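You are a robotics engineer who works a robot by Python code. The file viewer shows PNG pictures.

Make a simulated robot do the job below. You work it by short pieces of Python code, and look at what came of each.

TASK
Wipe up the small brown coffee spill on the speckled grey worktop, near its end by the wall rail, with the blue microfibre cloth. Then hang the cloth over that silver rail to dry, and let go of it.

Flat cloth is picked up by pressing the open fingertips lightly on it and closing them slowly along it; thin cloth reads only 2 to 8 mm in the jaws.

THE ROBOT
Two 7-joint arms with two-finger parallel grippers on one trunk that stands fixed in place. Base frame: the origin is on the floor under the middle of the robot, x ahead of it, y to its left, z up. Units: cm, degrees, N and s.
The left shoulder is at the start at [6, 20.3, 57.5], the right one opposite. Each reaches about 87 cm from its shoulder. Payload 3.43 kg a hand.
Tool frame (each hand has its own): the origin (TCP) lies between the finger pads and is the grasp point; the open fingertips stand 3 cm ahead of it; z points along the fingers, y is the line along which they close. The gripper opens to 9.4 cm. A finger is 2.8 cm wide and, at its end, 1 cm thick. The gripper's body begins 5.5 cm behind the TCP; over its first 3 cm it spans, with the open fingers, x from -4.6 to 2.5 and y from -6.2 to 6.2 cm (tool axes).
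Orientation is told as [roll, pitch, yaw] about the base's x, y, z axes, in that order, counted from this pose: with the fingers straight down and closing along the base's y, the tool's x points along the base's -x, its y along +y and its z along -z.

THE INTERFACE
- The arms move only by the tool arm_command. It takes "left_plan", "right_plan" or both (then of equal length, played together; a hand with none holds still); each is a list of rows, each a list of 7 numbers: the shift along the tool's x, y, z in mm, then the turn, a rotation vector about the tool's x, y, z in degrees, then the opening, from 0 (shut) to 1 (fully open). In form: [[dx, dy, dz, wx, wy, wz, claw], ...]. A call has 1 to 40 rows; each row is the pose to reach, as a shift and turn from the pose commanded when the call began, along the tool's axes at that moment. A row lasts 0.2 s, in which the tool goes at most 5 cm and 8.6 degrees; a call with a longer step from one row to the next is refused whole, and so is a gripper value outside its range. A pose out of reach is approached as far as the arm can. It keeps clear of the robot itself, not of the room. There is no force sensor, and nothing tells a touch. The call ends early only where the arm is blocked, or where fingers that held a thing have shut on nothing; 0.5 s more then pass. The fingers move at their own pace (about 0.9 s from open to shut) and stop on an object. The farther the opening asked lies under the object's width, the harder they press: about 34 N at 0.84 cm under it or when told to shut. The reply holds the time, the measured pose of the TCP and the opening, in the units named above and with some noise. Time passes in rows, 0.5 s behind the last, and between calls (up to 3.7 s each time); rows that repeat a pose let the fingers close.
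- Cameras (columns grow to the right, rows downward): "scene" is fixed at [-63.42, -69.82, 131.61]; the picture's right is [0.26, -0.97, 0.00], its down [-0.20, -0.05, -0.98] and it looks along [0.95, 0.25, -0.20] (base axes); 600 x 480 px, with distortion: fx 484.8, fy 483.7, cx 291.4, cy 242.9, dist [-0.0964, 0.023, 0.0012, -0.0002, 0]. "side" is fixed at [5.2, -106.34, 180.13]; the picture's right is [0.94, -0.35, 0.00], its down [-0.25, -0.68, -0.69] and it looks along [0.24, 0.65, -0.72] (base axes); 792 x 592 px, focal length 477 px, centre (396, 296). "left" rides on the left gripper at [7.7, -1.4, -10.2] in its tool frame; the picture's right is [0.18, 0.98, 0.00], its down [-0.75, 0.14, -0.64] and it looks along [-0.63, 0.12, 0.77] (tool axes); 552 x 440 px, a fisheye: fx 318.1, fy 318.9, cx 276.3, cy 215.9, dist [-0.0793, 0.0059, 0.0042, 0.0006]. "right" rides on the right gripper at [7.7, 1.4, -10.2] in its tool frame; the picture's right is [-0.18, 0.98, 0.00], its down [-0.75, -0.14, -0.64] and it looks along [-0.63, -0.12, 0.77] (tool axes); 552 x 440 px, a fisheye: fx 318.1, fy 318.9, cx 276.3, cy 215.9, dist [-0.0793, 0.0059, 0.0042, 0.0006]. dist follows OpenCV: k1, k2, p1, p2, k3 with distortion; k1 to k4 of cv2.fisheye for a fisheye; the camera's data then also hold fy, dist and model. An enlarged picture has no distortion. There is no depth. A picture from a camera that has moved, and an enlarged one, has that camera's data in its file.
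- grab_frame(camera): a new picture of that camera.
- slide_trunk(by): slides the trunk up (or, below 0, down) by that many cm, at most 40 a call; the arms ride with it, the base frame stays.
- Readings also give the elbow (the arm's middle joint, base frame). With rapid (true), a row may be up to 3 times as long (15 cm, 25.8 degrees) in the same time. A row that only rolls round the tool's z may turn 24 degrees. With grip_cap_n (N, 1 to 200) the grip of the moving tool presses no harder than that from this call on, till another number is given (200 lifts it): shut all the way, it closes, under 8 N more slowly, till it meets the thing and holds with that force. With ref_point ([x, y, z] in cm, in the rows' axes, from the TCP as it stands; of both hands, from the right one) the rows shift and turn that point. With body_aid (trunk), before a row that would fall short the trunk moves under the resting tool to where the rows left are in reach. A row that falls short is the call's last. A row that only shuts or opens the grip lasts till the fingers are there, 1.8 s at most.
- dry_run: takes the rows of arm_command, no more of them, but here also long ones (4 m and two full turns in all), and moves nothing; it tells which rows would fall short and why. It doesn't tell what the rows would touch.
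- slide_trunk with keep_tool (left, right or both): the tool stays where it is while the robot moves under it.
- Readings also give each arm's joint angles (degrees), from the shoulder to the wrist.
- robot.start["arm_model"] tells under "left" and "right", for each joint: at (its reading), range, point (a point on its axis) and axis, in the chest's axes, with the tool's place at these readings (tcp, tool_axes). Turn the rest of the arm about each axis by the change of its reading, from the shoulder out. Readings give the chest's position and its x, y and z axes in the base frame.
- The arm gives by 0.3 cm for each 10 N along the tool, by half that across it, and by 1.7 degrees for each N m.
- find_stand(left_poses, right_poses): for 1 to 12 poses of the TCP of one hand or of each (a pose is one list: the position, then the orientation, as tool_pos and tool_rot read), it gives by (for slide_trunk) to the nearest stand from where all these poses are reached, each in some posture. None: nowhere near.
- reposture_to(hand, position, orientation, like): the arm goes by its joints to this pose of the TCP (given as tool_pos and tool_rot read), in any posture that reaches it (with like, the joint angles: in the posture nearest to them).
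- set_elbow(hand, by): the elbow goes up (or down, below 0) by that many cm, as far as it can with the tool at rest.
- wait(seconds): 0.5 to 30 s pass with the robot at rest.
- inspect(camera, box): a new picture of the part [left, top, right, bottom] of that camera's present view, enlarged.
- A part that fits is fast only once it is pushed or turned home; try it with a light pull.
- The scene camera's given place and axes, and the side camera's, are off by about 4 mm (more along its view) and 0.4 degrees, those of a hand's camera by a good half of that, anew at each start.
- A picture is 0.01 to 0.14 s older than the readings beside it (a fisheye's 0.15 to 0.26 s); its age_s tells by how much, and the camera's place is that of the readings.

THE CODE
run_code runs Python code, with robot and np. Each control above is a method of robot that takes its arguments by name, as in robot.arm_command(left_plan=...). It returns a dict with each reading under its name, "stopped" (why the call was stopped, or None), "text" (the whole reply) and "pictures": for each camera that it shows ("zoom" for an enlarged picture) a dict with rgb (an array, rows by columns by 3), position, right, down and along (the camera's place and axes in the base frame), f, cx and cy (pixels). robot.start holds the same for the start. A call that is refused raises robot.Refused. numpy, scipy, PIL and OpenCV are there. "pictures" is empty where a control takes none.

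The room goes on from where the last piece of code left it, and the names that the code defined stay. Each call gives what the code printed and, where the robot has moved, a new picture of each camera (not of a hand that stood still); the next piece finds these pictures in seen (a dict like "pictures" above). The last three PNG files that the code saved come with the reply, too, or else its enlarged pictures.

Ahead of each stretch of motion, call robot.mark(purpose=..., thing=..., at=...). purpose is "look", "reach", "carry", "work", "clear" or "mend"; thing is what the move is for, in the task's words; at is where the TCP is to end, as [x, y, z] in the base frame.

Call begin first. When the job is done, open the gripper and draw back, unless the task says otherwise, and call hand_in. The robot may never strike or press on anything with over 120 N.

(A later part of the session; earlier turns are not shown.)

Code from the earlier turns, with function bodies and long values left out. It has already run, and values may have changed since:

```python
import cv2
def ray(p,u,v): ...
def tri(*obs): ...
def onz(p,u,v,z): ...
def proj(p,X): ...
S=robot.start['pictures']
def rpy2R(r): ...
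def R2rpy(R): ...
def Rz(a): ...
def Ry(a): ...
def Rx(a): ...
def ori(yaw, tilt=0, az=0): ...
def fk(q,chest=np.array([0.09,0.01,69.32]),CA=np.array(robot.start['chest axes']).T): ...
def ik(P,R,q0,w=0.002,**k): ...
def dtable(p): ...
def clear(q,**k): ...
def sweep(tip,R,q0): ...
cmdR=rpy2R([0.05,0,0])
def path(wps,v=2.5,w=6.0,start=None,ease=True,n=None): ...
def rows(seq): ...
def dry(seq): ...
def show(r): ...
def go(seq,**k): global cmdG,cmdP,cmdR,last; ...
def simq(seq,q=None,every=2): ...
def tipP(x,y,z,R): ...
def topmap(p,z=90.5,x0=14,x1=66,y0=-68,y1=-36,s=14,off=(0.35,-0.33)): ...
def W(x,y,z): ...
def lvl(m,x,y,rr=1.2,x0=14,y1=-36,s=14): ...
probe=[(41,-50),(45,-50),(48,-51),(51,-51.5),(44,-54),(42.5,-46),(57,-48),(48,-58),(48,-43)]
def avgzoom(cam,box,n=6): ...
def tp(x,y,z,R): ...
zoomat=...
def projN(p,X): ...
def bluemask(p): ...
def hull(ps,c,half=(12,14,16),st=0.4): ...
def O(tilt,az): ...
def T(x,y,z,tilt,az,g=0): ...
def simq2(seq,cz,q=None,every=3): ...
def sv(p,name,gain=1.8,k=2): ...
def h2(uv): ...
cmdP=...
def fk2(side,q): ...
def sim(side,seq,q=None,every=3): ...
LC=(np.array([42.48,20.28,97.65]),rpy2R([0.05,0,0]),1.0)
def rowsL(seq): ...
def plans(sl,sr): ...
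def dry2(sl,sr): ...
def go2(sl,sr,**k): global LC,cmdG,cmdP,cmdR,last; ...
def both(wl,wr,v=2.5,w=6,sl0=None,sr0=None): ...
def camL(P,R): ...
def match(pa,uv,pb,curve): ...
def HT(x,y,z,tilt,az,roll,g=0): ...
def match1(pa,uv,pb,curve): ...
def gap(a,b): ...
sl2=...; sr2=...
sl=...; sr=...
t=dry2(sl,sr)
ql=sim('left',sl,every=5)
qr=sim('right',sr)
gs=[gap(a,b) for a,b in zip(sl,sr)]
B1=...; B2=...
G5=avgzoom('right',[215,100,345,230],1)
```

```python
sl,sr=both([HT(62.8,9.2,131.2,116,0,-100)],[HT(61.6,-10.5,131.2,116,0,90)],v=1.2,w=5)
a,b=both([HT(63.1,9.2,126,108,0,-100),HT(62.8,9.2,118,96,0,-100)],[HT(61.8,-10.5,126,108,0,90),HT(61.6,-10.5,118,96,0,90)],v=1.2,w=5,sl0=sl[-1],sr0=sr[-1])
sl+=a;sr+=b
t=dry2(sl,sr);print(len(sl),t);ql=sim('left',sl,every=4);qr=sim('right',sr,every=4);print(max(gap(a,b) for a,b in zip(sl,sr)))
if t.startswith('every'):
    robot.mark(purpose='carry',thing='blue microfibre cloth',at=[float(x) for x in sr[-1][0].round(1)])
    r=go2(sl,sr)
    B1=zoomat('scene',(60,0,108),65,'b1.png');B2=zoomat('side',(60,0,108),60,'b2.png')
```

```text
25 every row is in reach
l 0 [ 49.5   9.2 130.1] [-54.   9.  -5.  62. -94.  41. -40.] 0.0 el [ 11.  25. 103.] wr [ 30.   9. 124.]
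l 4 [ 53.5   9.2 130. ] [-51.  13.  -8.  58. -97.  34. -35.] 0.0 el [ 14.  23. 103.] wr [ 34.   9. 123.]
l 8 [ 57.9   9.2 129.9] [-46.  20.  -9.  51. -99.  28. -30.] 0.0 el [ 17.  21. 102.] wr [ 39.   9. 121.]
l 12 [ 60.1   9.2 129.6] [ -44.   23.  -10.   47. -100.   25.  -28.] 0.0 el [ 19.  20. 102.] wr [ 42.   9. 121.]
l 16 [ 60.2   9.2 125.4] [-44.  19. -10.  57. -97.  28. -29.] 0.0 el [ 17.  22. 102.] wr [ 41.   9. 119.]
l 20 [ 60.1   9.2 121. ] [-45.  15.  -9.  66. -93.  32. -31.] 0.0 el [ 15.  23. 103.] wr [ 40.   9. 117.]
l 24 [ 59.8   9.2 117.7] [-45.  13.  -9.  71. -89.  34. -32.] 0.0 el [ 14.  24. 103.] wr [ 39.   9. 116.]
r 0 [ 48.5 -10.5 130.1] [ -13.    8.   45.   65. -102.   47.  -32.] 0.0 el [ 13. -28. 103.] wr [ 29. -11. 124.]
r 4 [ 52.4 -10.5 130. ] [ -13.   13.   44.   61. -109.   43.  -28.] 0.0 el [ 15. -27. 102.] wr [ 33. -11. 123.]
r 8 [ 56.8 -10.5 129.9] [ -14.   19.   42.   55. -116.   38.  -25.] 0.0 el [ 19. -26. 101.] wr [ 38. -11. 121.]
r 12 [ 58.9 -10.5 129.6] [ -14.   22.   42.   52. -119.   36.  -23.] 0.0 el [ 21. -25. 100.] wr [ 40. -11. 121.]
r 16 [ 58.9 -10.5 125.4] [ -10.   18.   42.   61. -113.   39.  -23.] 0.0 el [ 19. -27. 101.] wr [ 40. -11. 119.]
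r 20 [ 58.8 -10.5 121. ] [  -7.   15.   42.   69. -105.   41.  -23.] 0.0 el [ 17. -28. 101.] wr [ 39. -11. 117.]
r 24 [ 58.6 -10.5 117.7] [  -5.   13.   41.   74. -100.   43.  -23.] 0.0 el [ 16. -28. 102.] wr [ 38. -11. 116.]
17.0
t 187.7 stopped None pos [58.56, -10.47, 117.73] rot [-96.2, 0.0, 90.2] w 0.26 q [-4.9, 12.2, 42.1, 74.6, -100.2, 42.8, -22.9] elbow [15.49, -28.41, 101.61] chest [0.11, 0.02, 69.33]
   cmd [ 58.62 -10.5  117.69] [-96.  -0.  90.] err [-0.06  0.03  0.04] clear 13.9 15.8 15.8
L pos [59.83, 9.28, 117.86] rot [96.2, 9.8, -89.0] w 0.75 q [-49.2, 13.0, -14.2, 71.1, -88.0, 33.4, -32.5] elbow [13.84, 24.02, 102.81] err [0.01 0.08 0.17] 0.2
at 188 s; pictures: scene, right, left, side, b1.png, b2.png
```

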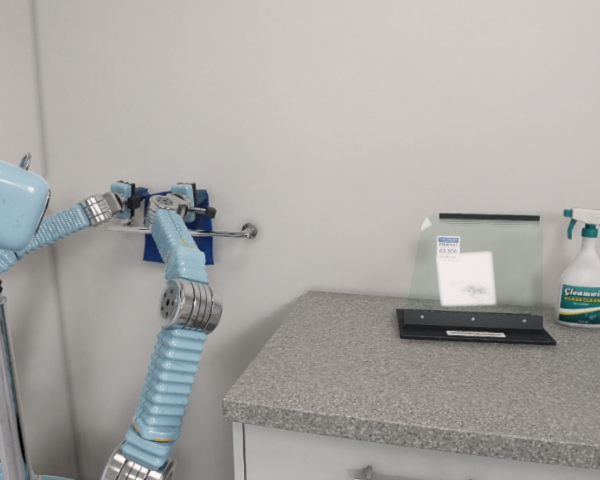

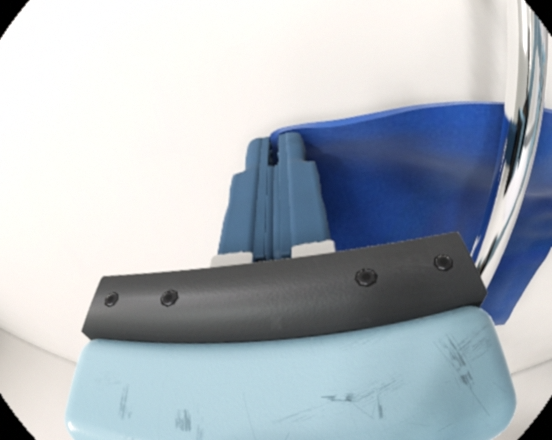

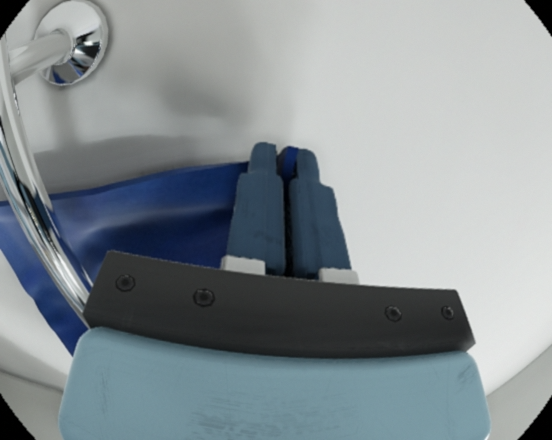

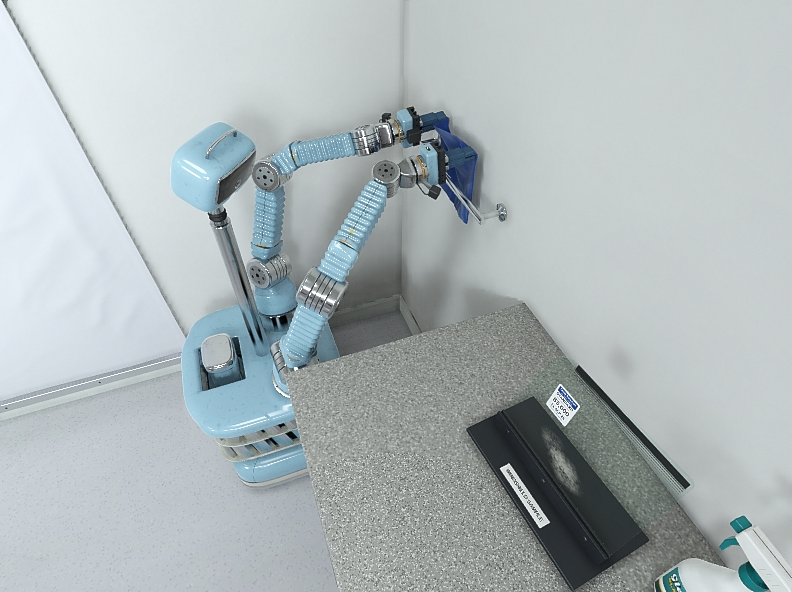

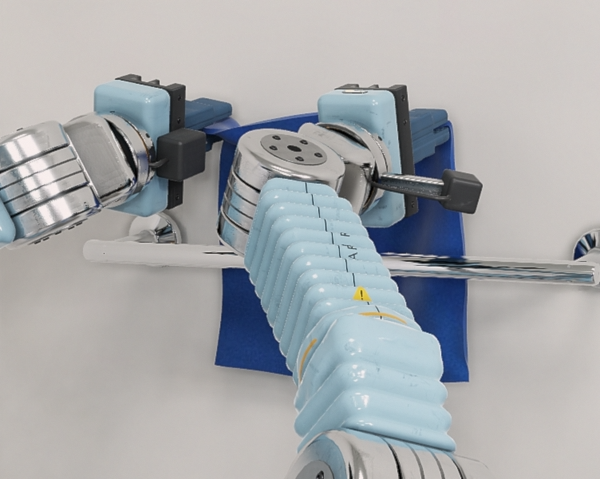

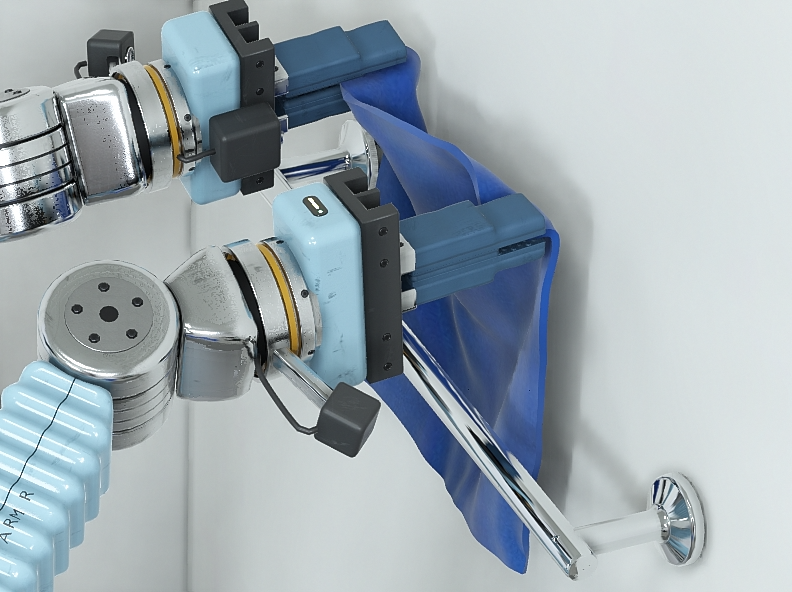

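```python
print('right low',tri((B1,468,381),(B2,525,573)),'left low',tri((B1,215,364),(seen['right'],503,323)))
arc=[(56.5,117,93),(52.3,114,90),(50.0,108.3,90)]
sl,sr=both([HT(x+0.5,9.2,z,t_,0,-100+5*min(i,2)) for i,(x,z,t_) in enumerate(arc)],[HT(x,-10.5,z,t_,0,90) for x,z,t_ in arc],v=1.0,w=5)
t=dry2(sl,sr);print(len(sl),t);ql=sim('left',sl,every=6);qr=sim('right',sr,every=6);print(max(gap(a,b) for a,b in zip(sl,sr)))
if t.startswith('every'):
    robot.mark(purpose='carry',thing='blue microfibre cloth',at=[float(x) for x in sr[-1][0].round(1)])
    r=go2(sl,sr)
    B1=zoomat('scene',(58,0,105),65,'b1.png');B2=zoomat('side',(56,0,105),55,'b2.png')
```

```text
right low (array([ 63.3 , -12.18,  96.4 ]), [0.1, 0.1]) left low (array([61.93, 10.35, 97.  ]), [0.25, 0.25])
20 every row is in reach
l 0 [ 59.5   9.2 117.7] [-49.  13. -14.  72. -88.  34. -32.] 0.0 el [ 14.  24. 103.] wr [ 39.   9. 116.]
l 6 [ 54.2   9.2 116.9] [-54.   5. -12.  81. -89.  41. -33.] 0.0 el [ 11.  27. 103.] wr [ 34.   9. 116.]
l 12 [ 49.6   9.2 113.7] [-57.  -2.  -9.  92. -91.  48. -24.] 0.0 el [  8.  30. 102.] wr [ 29.   9. 114.]
l 18 [ 47.5   9.2 108.6] [-57.  -6.  -8. 106. -99.  50.  -8.] 0.0 el [  6.  32. 102.] wr [ 27.   9. 109.]
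l 19 [ 47.5   9.2 108.3] [-57.  -6.  -8. 106. -99.  50.  -7.] 0.0 el [  6.  33. 102.] wr [ 27.   9. 108.]
r 0 [ 58.3 -10.5 117.7] [  -5.   12.   42.   75. -100.   43.  -23.] 0.0 el [ 16. -29. 102.] wr [ 38. -11. 116.]
r 6 [ 53.2 -10.5 116.8] [ -3.   4.  43.  83. -92.  45. -24.] 0.0 el [ 11. -29. 102.] wr [ 33. -11. 116.]
r 12 [ 49.  -10.5 113.5] [ -2.  -5.  41.  94. -87.  43. -20.] 0.0 el [  6. -30. 103.] wr [ 28. -10. 114.]
r 18 [ 47.  -10.5 108.6] [ -1. -11.  39. 107. -93.  40.  -7.] 0.0 el [  2. -30. 102.] wr [ 27. -10. 109.]
r 19 [ 47.  -10.5 108.3] [ -1. -11.  39. 108. -93.  39.  -7.] 0.0 el [  2. -30. 102.] wr [ 26. -10. 108.]
16.9
t 194.2 stopped None pos [46.69, -10.35, 108.24] rot [-90.0, 0.0, 90.0] w 0.26 q [1.5, -12.3, 41.5, 107.5, -92.2, 39.0, -6.8] elbow [1.55, -29.48, 102.67] chest [0.05, 0.03, 69.34]
   cmd [ 47.  -10.5 108.3] [-90.   0.  90.] err [-0.31  0.15 -0.06] clear 13.3 15.8 15.8
L pos [47.45, 9.12, 108.35] rot [89.9, -0.1, -90.0] w 0.73 q [-56.4, -6.5, -6.8, 106.0, -98.7, 50.6, -7.7] elbow [6.08, 32.72, 102.2] err [-0.05 -0.08  0.05] 0.1
at 195 s; pictures: scene, right, left, side, b1.png, b2.png
```

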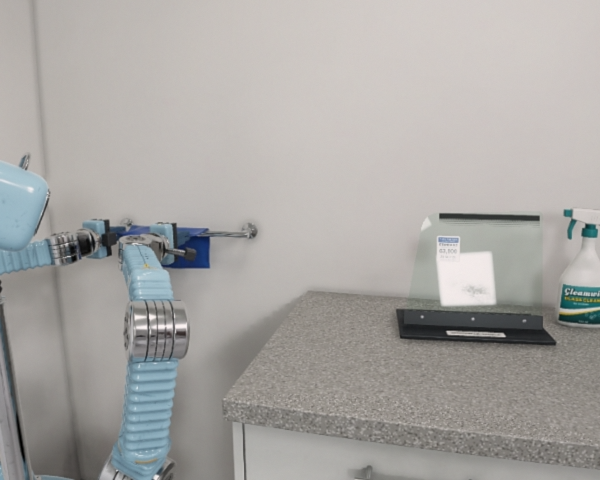

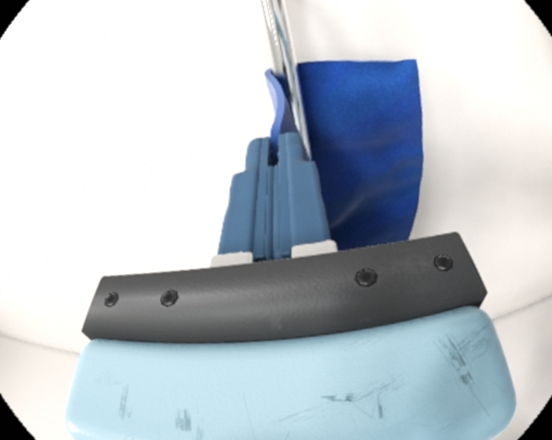

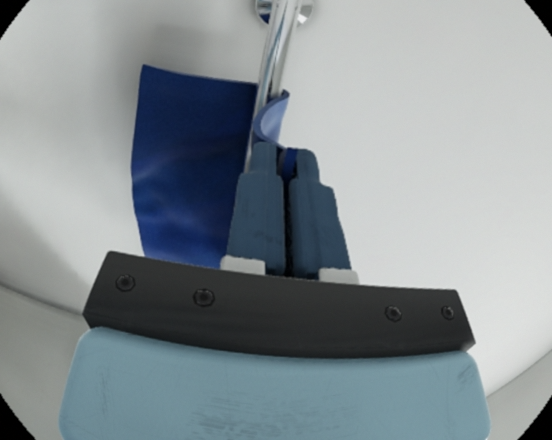

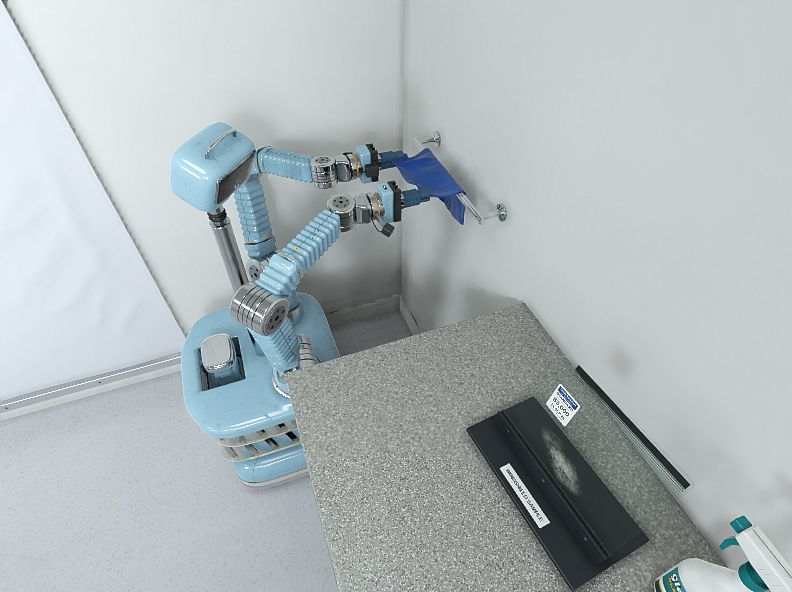

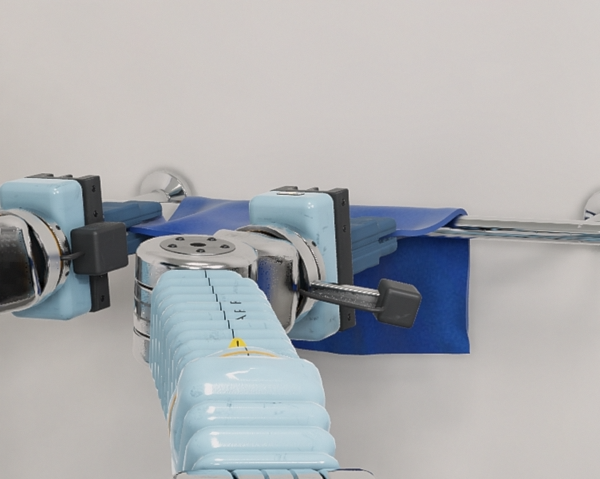

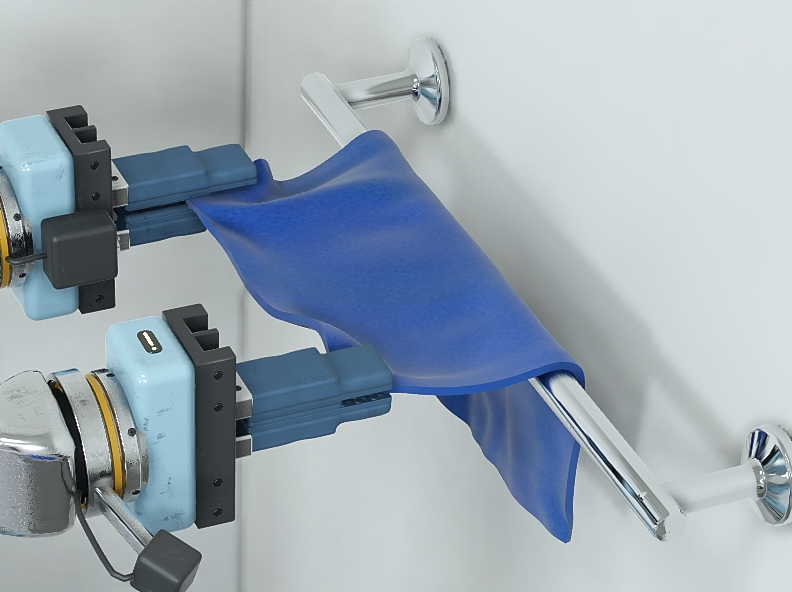

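```python
print('right low',tri((B1,470,353),(B2,568,542)),tri((B1,470,353),(seen['right'],416,59)))
def onx(p,u,v,x):
    o,d=ray(p,u,v);return (o+d*(x-o[0])/d[0]).round(2)
print('left low',onx(seen['left'],142,65,60.3),'mid hem',onx(seen['left'],133,190,60.3),onx(seen['right'],423,160,60.3),onx(B1,350,354,60.6))
cur=[(393,390),(430,391),(480,388),(525,377),(560,366),(580,375),(584,390)]
for uv in [(400,237),(425,232),(445,221),(460,211)]: print(match1(B1,uv,B2,cur))
print('top edge',[onz(B2,*uv,107.8) for uv in [(188,202),(225,255),(255,302),(300,322),(325,345)]])
print('rail by hand cams',onx(seen['right'],283,50,58.8),onx(seen['left'],274,50,58.8))
```

```text
right low (array([ 61.03, -12.23,  96.14]), [0.17, 0.17]) (array([ 61.66, -12.12,  95.93]), [0.09, 0.09])
left low [60.3  11.06 97.49] mid hem [60.3  -1.27 96.34] [60.3  -2.73 95.84] [60.6  -1.93 95.35]
(array([ 52.71, -10.86, 106.98]), [0.0, 0.0])
(array([ 56.22, -11.2 , 106.73]), [0.0, 0.0])
(array([ 59.76, -11.2 , 106.95]), [0.0, 0.0])
(array([ 59.28, -12.74, 107.9 ]), [0.0, 0.0])
top edge [array([ 47.28,   8.57, 107.8 ]), array([ 47.28,   2.99, 107.8 ]), array([ 47.13,  -1.68, 107.8 ]), array([ 48.6 ,  -4.17, 107.8 ]), array([ 49.  ,  -6.51, 107.8 ])]
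rail by hand cams [ 58.8  -14.36 107.08] [ 58.8   13.45 107.45]
at 195 s; pictures: none, as the robot has not moved
```

```python
arc=[(51.6,102.7,94),(54.7,100.0,98)]
sl,sr=both([HT(x+0.4,9.2,z,t_,0,-90) for x,z,t_ in arc],[HT(x+0.1,-10.5,z,t_,0,90) for x,z,t_ in arc],v=0.9,w=5)
t=dry2(sl,sr);print(len(sl),t);ql=sim('left',sl,every=4);qr=sim('right',sr,every=4)
if t.startswith('every') and fk2('left',ql)[2][3][1]<37:
    robot.mark(purpose='carry',thing='blue microfibre cloth',at=[float(x) for x in sr[-1][0].round(1)])
    r=go2(sl,sr)
    B1=zoomat('scene',(58,0,103),65,'b1.png');B2=zoomat('side',(56,0,103),55,'b2.png')
```

```text
14 every row is in reach
l 0 [ 47.5   9.2 108. ] [ -56.   -7.   -7.  107. -100.   50.   -6.] 0.0 el [  6.  33. 102.] wr [ 27.   9. 108.]
l 4 [ 48.1   9.2 104.7] [ -55.   -7.   -8.  114. -110.   50.    5.] 0.0 el [  6.  33. 102.] wr [ 28.   9. 104.]
l 8 [ 49.4   9.2 101.8] [ -54.   -5.  -11.  119. -120.   50.   17.] 0.0 el [  7.  32. 102.] wr [ 29.   9. 100.]
l 12 [51.9  9.2 99.7] [ -51.   -1.  -13.  121. -132.   50.   29.] 0.0 el [  8.  30. 102.] wr [32.  9. 97.]
l 13 [52.1  9.2 99.6] [ -51.   -1.  -14.  121. -133.   50.   30.] 0.0 el [  9.  30. 102.] wr [32.  9. 97.]
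r 0 [ 47.  -10.5 108. ] [  2. -12.  41. 108. -94.  38.  -5.] 0.0 el [  2. -30. 102.] wr [ 27. -10. 108.]
r 4 [ 47.7 -10.5 104.8] [   2.  -12.   40.  115. -107.   38.    9.] 0.0 el [  2. -30. 102.] wr [ 27. -10. 104.]
r 8 [ 49.1 -10.5 101.9] [   2.   -9.   39.  120. -121.   41.   22.] 0.0 el [  3. -30. 103.] wr [ 29. -10. 100.]
r 12 [ 51.6 -10.5  99.7] [   3.   -4.   38.  122. -133.   47.   32.] 0.0 el [  7. -30. 103.] wr [ 31. -10.  97.]
r 13 [ 51.8 -10.5  99.6] [   3.   -3.   38.  122. -134.   47.   32.] 0.0 el [  7. -30. 103.] wr [ 32. -10.  97.]
t 202.5 stopped None pos [51.59, -10.38, 99.61] rot [-97.9, 0.2, 89.9] w 0.26 q [3.1, -3.8, 38.0, 121.8, -133.2, 46.9, 31.6] elbow [6.9, -30.21, 102.61] chest [0.08, 0.03, 69.34]
   cmd [ 51.83 -10.5   99.58] [-98.  -0.  90.] err [-0.24  0.12  0.03] clear 13.0 15.5 15.5
L pos [51.98, 9.16, 99.64] rot [97.8, -0.2, -90.1] w 0.73 q [-50.4, -1.2, -12.6, 120.5, -132.0, 49.9, 28.9] elbow [8.69, 30.19, 102.33] err [-0.15 -0.04  0.06] 0.3
at 203 s; pictures: scene, right, left, side, b1.png, b2.png
```

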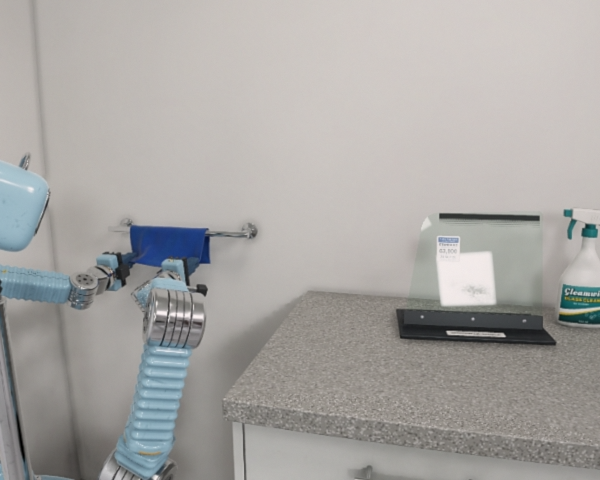

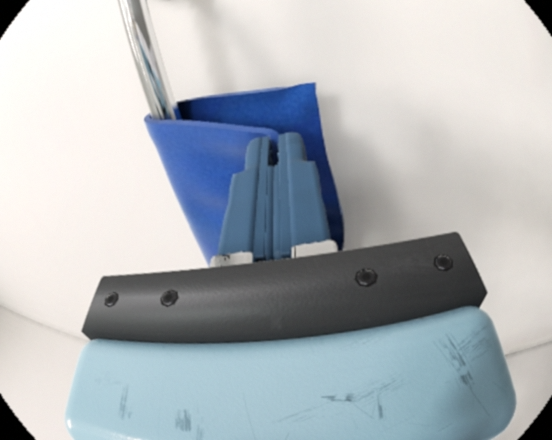

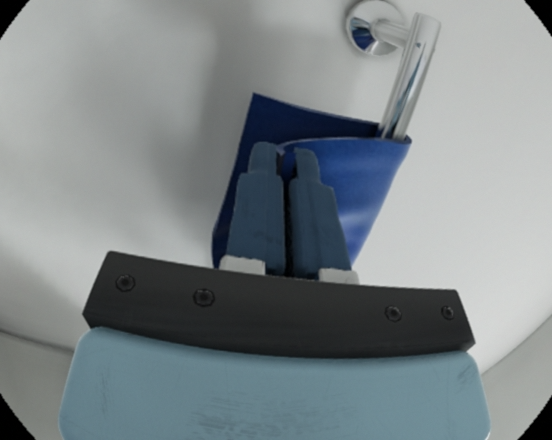

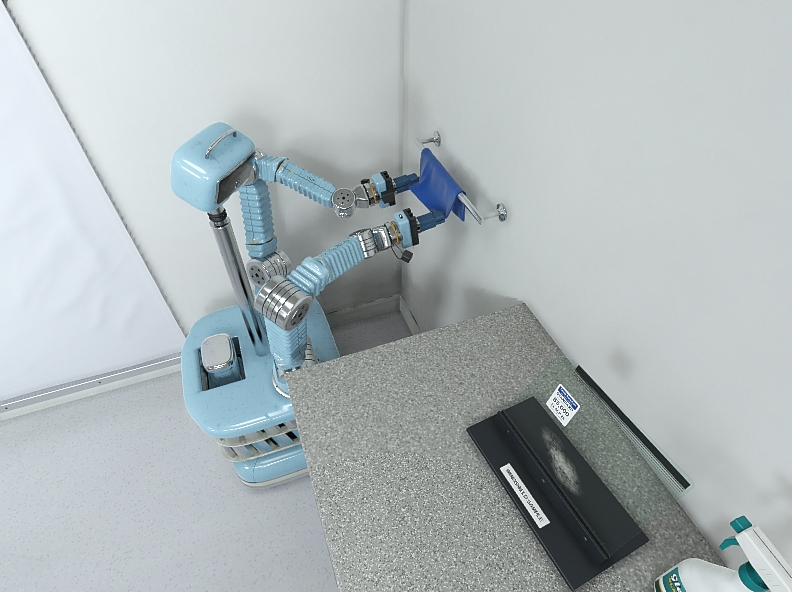

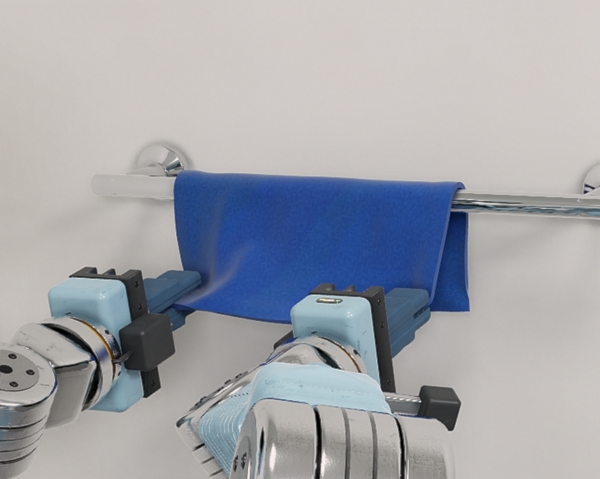

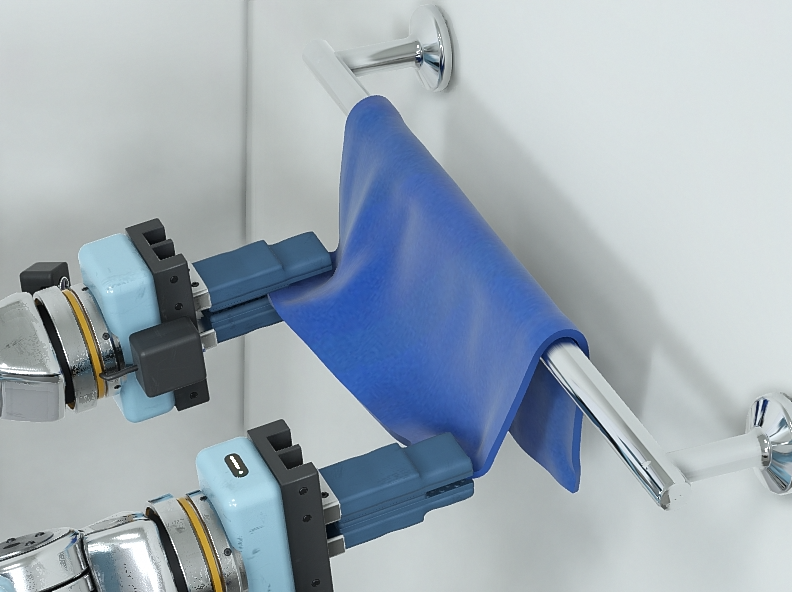

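```python
rl=tri((B1,470,311),(B2,576,492));ll=onx(seen['left'],253,93,60.4);print('rear right',rl,'rear left',ll)
if rl[0][2]<98.6 and ll[2]<99.3:
    sl=[HT(55.1,9.2,100-1.6*k/8,98,0,-90,0.75*k/8+0.08*(1-k/8)) for k in range(1,9)]
    sr=[HT(54.8,-10.5,100-1.6*k/8,98,0,90,0.75*k/8+0.08*(1-k/8)) for k in range(1,9)]
    t=dry2(sl,sr);print(t)
    if t.startswith('every'):
        robot.mark(purpose='clear',thing='blue microfibre cloth',at=[float(x) for x in sr[-1][0].round(1)])
        r=go2(sl,sr)
        B1=zoomat('scene',(58,0,103),65,'b1.png');B2=zoomat('side',(56,0,103),55,'b2.png')
```

```text
rear right (array([ 61.05, -12.38,  97.51]), [0.16, 0.16]) rear left [60.4  10.95 99.02]
every row is in reach
t 205.0 stopped None pos [51.7, -10.44, 98.04] rot [-97.9, 0.0, 89.9] w 7.1 q [3.1, -3.1, 37.6, 124.0, -135.8, 48.8, 34.7] elbow [7.25, -30.28, 102.8] chest [0.08, 0.03, 69.34]
   cmd [ 51.83 -10.5   97.98] [-98.  -0.  90.] err [-0.13  0.06  0.06] clear 13.0 15.5 15.5
L pos [52.03, 9.41, 98.05] rot [98.1, 0.0, -90.2] w 7.01 q [-49.9, -0.7, -12.9, 122.9, -134.7, 51.5, 32.4] elbow [8.64, 30.24, 102.62] err [-0.1   0.21  0.07] 0.2
at 206 s; pictures: scene, right, left, side, b1.png, b2.png
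```

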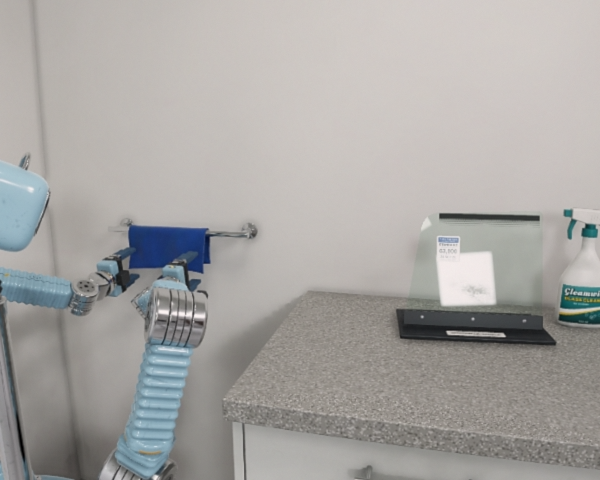

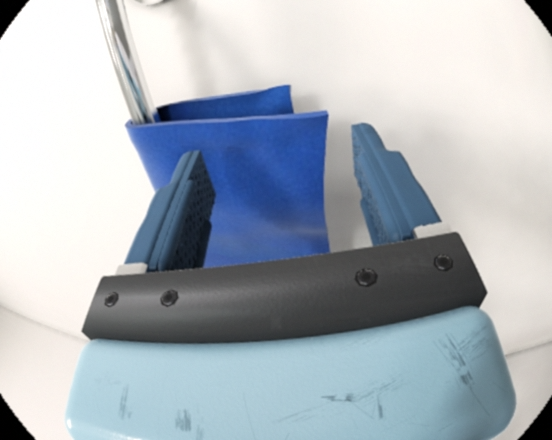

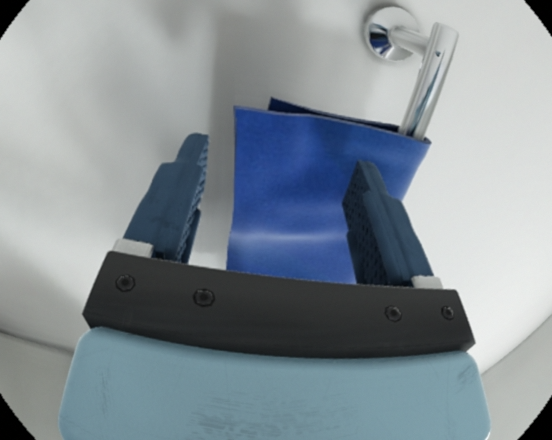

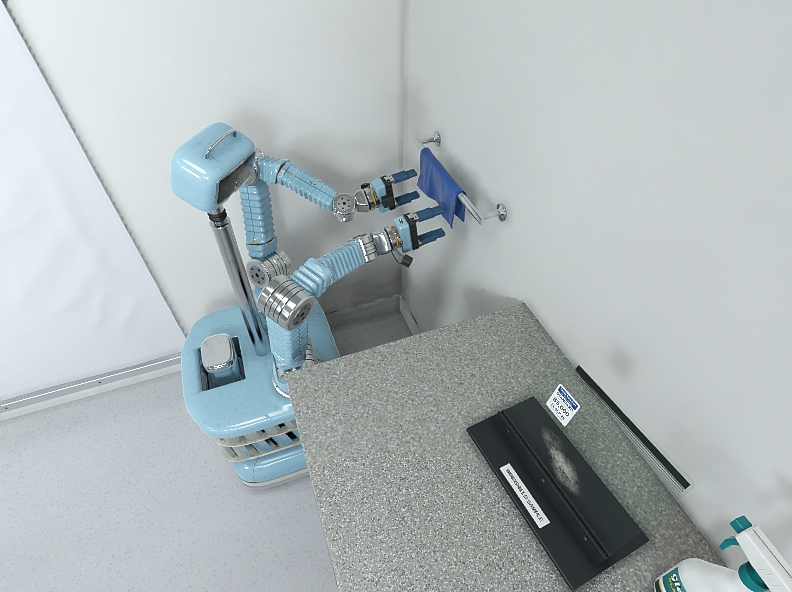

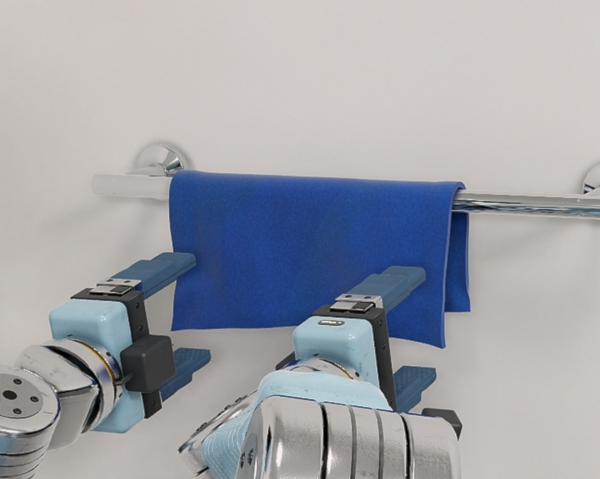

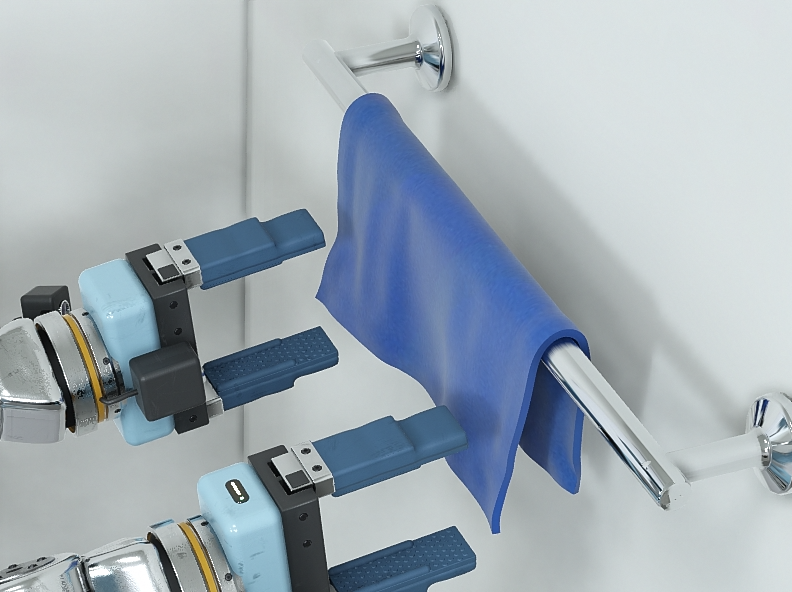

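```python
Bref=B1
sl,sr=both([HT(51,9.8,98.8,90,0,-90,0.85),HT(44,13,99,62,0,-80,1.0)],[HT(50.7,-11,98.8,90,0,90,0.85),HT(44,-15,99,62,0,80,1.0)],v=1.6,w=5)
t=dry2(sl,sr);print(len(sl),t);ql=sim('left',sl,every=3);qr=sim('right',sr,every=3)
if t.startswith('every') and fk2('left',ql)[2][3][1]<37 and fk2('right',qr)[2][3][1]>-35:
    robot.mark(purpose='clear',thing='blue microfibre cloth',at=[float(x) for x in sr[-1][0].round(1)])
    r=go2(sl,sr)
```

```text
11 every row is in reach
l 0 [51.6  9.2 98.1] [ -50.   -1.  -13.  123. -133.   51.   31.] 0.0 el [  8.  30. 102.] wr [31.  9. 96.]
l 3 [47.7  9.9 98.9] [ -53.   -8.   -9.  123. -113.   50.   13.] 0.0 el [  6.  33. 101.] wr [27. 10. 99.]
l 6 [44.2 11.1 99.7] [-56. -12.  -6. 117. -85.  54.  -7.] 0.0 el [  4.  35. 101.] wr [ 24.  11. 105.]
l 9 [ 41.6  12.8 100.3] [-59. -14.  -7. 109. -66.  63. -20.] 0.0 el [  4.  36. 100.] wr [ 23.  13. 110.]
l 10 [ 41.4  13.  100.4] [-59. -14.  -7. 108. -64.  64. -21.] 0.0 el [  4.  36. 100.] wr [ 23.  13. 110.]
r 0 [ 51.3 -10.5  98.1] [   3.   -4.   38.  124. -135.   48.   34.] 0.0 el [  7. -30. 103.] wr [ 31. -11.  96.]
r 3 [ 47.4 -11.1  98.9] [   3.  -13.   38.  124. -113.   38.   19.] 0.0 el [  1. -30. 102.] wr [ 27. -11.  99.]
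r 6 [ 44.  -12.5  99.7] [ -4. -18.  33. 118. -74.  39. -13.] 0.0 el [ -2. -30. 102.] wr [ 24. -12. 105.]
r 9 [ 41.6 -14.7 100.3] [-12. -19.  26. 110. -51.  49. -32.] 0.0 el [ -2. -32. 101.] wr [ 23. -15. 110.]
r 10 [ 41.4 -15.  100.4] [-12. -19.  25. 109. -49.  51. -34.] 0.0 el [ -2. -32. 101.] wr [ 23. -15. 110.]
t 208.7 stopped None pos [41.17, -14.94, 100.36] rot [-61.7, -9.0, 85.6] w 9.39 q [-9.5, -19.7, 27.0, 108.7, -47.0, 50.0, -35.1] elbow [-2.5, -31.62, 100.89] chest [0.03, 0.03, 69.3]
   cmd [ 41.35 -15.   100.41] [-61.6  -8.8  85.3] err [-0.18  0.06 -0.05] clear 12.3 14.6 14.6
L pos [41.09, 13.09, 100.54] rot [61.5, -9.2, -85.2] w 9.35 q [-60.4, -14.5, -7.4, 107.9, -64.4, 64.7, -21.1] elbow [3.95, 36.18, 99.71] err [-0.26  0.09  0.13] 0.4
at 209 s; pictures: scene, right, left, side
```

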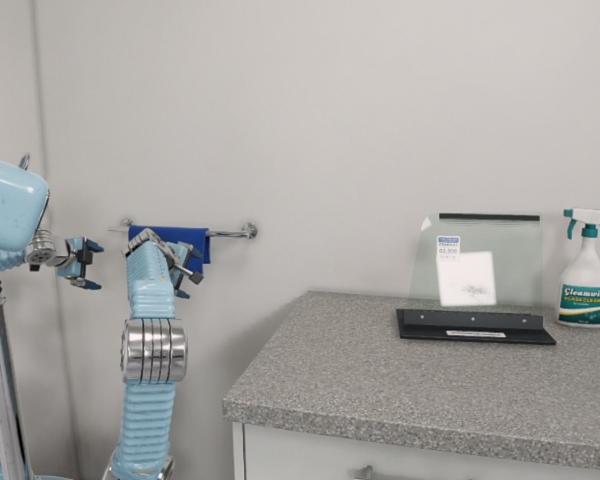

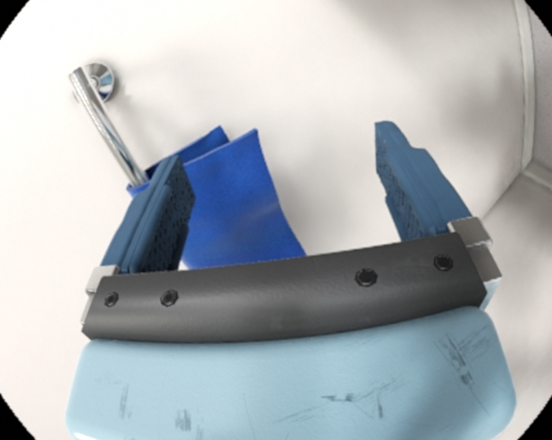

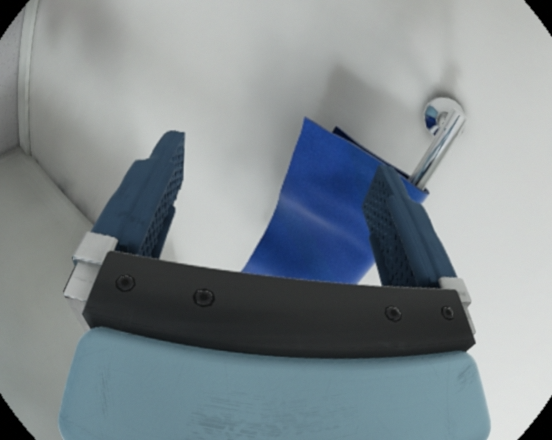

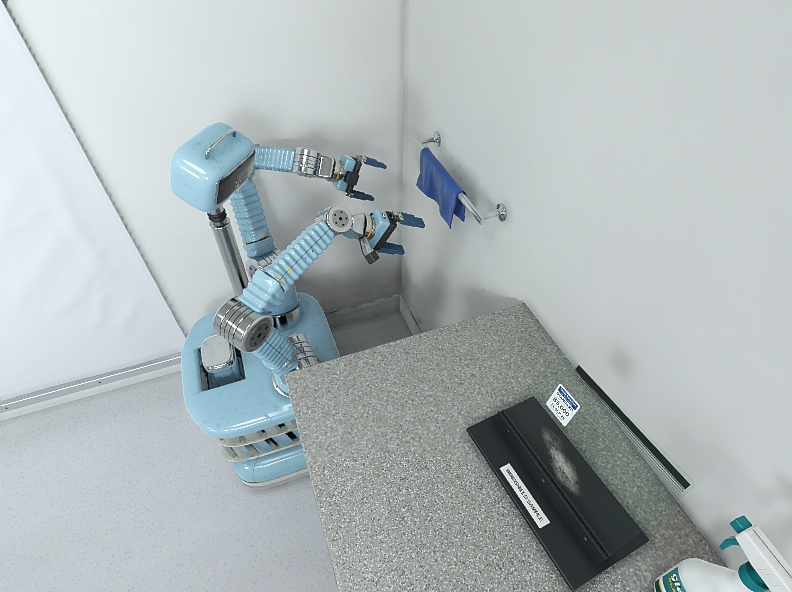

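```python
A2=avgzoom('side',[300,280,560,470],3);m=topmap(A2);print([lvl(m,*p) for p in probe])
B1=zoomat('scene',(58,0,103),65,'b1.png');B2=zoomat('side',(56,0,103),55,'b2.png')
now=robot.grab_frame(camera='side')['pictures']['side']['rgb']
for n,(x0,y0,x1,y1) in [('stand',(460,385,660,590)),('bottle',(650,505,790,590))]:
    a=cv2.cvtColor(S['side']['rgb'][y0:y1,x0:x1],cv2.COLOR_RGB2GRAY).astype('f4');b=cv2.cvtColor(now[y0:y1,x0:x1],cv2.COLOR_RGB2GRAY).astype('f4')
    print(n,'shift px',np.round(cv2.phaseCorrelate(a,b)[0],2),'mean diff',np.abs(a-b).mean().round(1))
```

```text
[0.001, 0.005, 0.003, 0.007, 0.001, 0.003, 0.007, 0.007, 0.005]
stand shift px [0. 0.] mean diff 0.8
bottle shift px [ 0.   -0.01] mean diff 0.9
at 209 s; pictures: top.png, b1.png, b2.png
```

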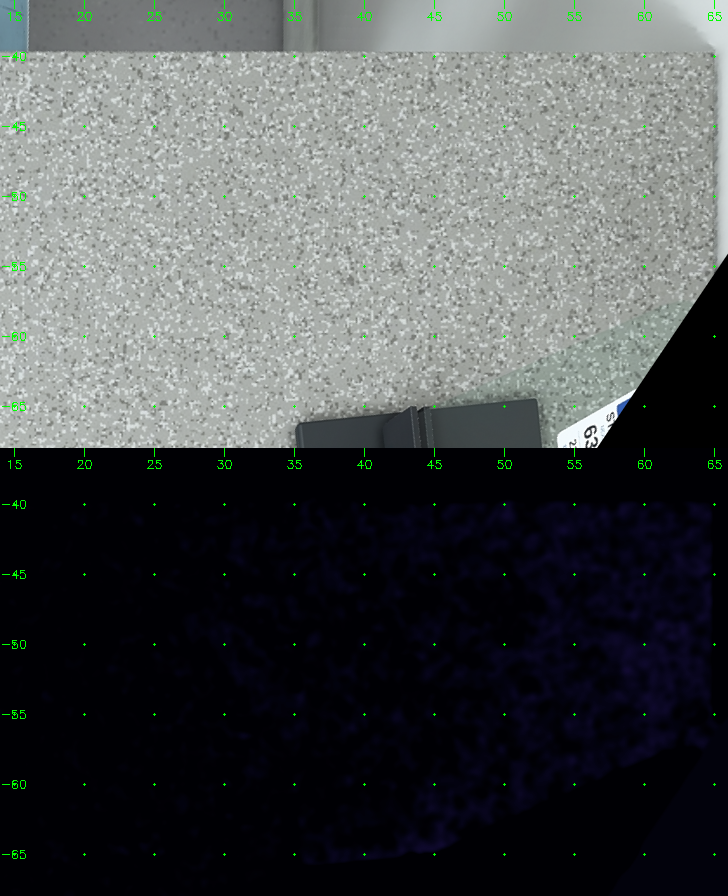

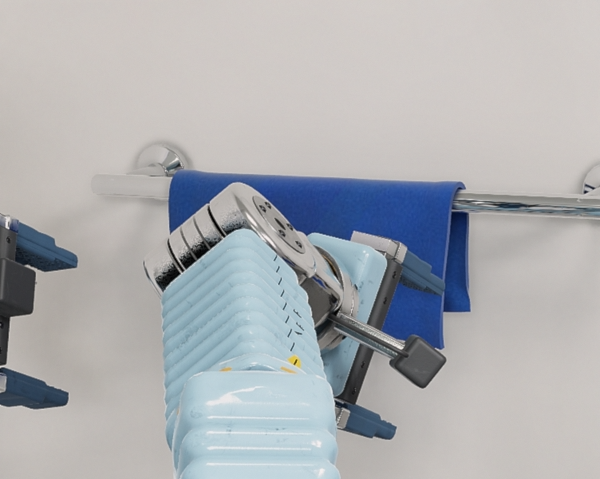

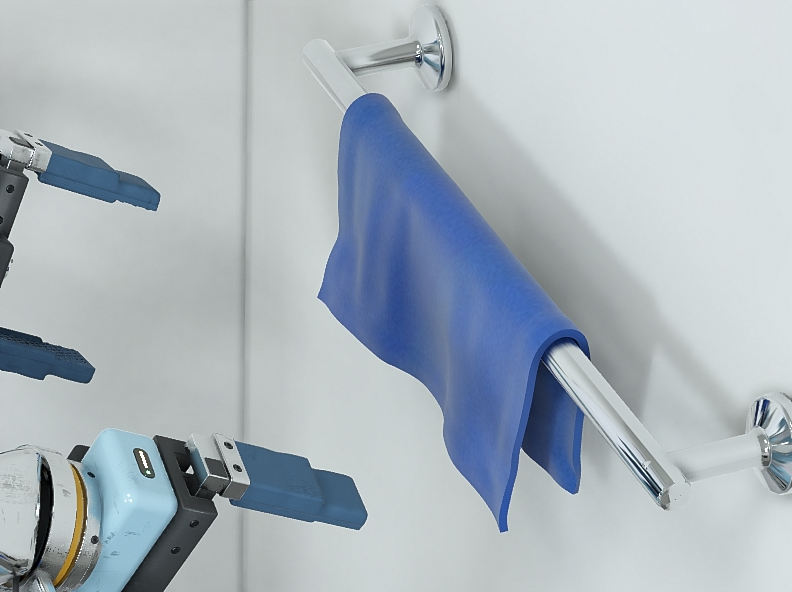

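```python
before=bluemask(B2)[:,300:]
r=robot.wait(seconds=4)
B2n=zoomat('side',(56,0,103),55,'b2.png');after=bluemask(B2n)[:,300:]
def low(M,a,b): return int(np.nonzero(cv2.erode(M[:,a-300:b-300].astype('u1'),np.ones((3,3),'u1')).any(1))[0].max())
print('front corner row',low(before,480,520),low(after,480,520),'rear corner row',low(before,560,585),low(after,560,585))
```

```text
front corner row 530 530 rear corner row 492 492
at 213 s; pictures: scene, side, b2.png
```

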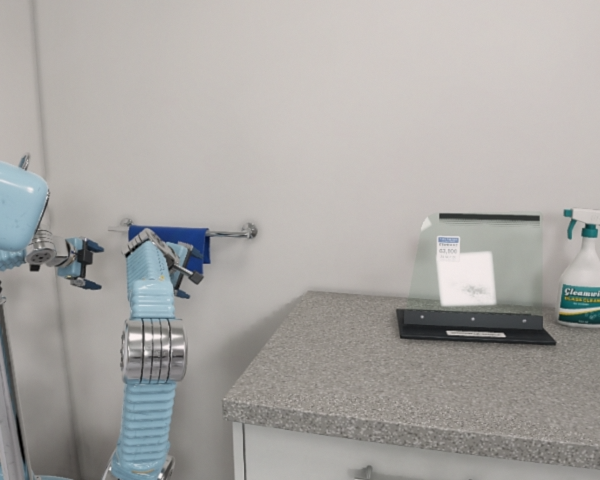

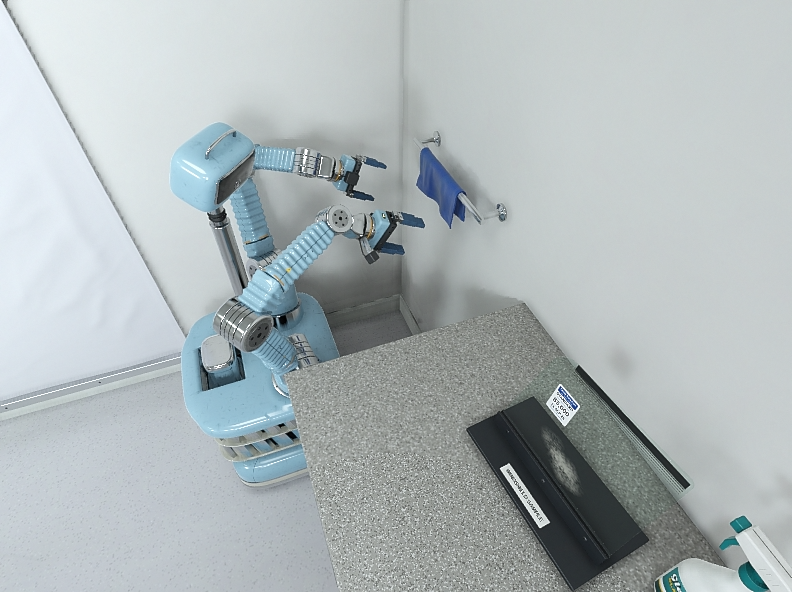

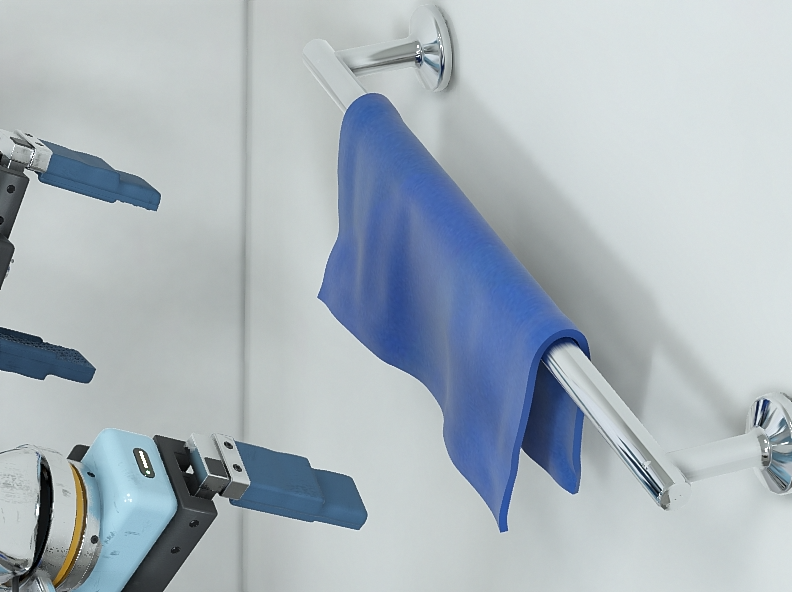

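Request:
hand_in()

```text
Handed in.
```

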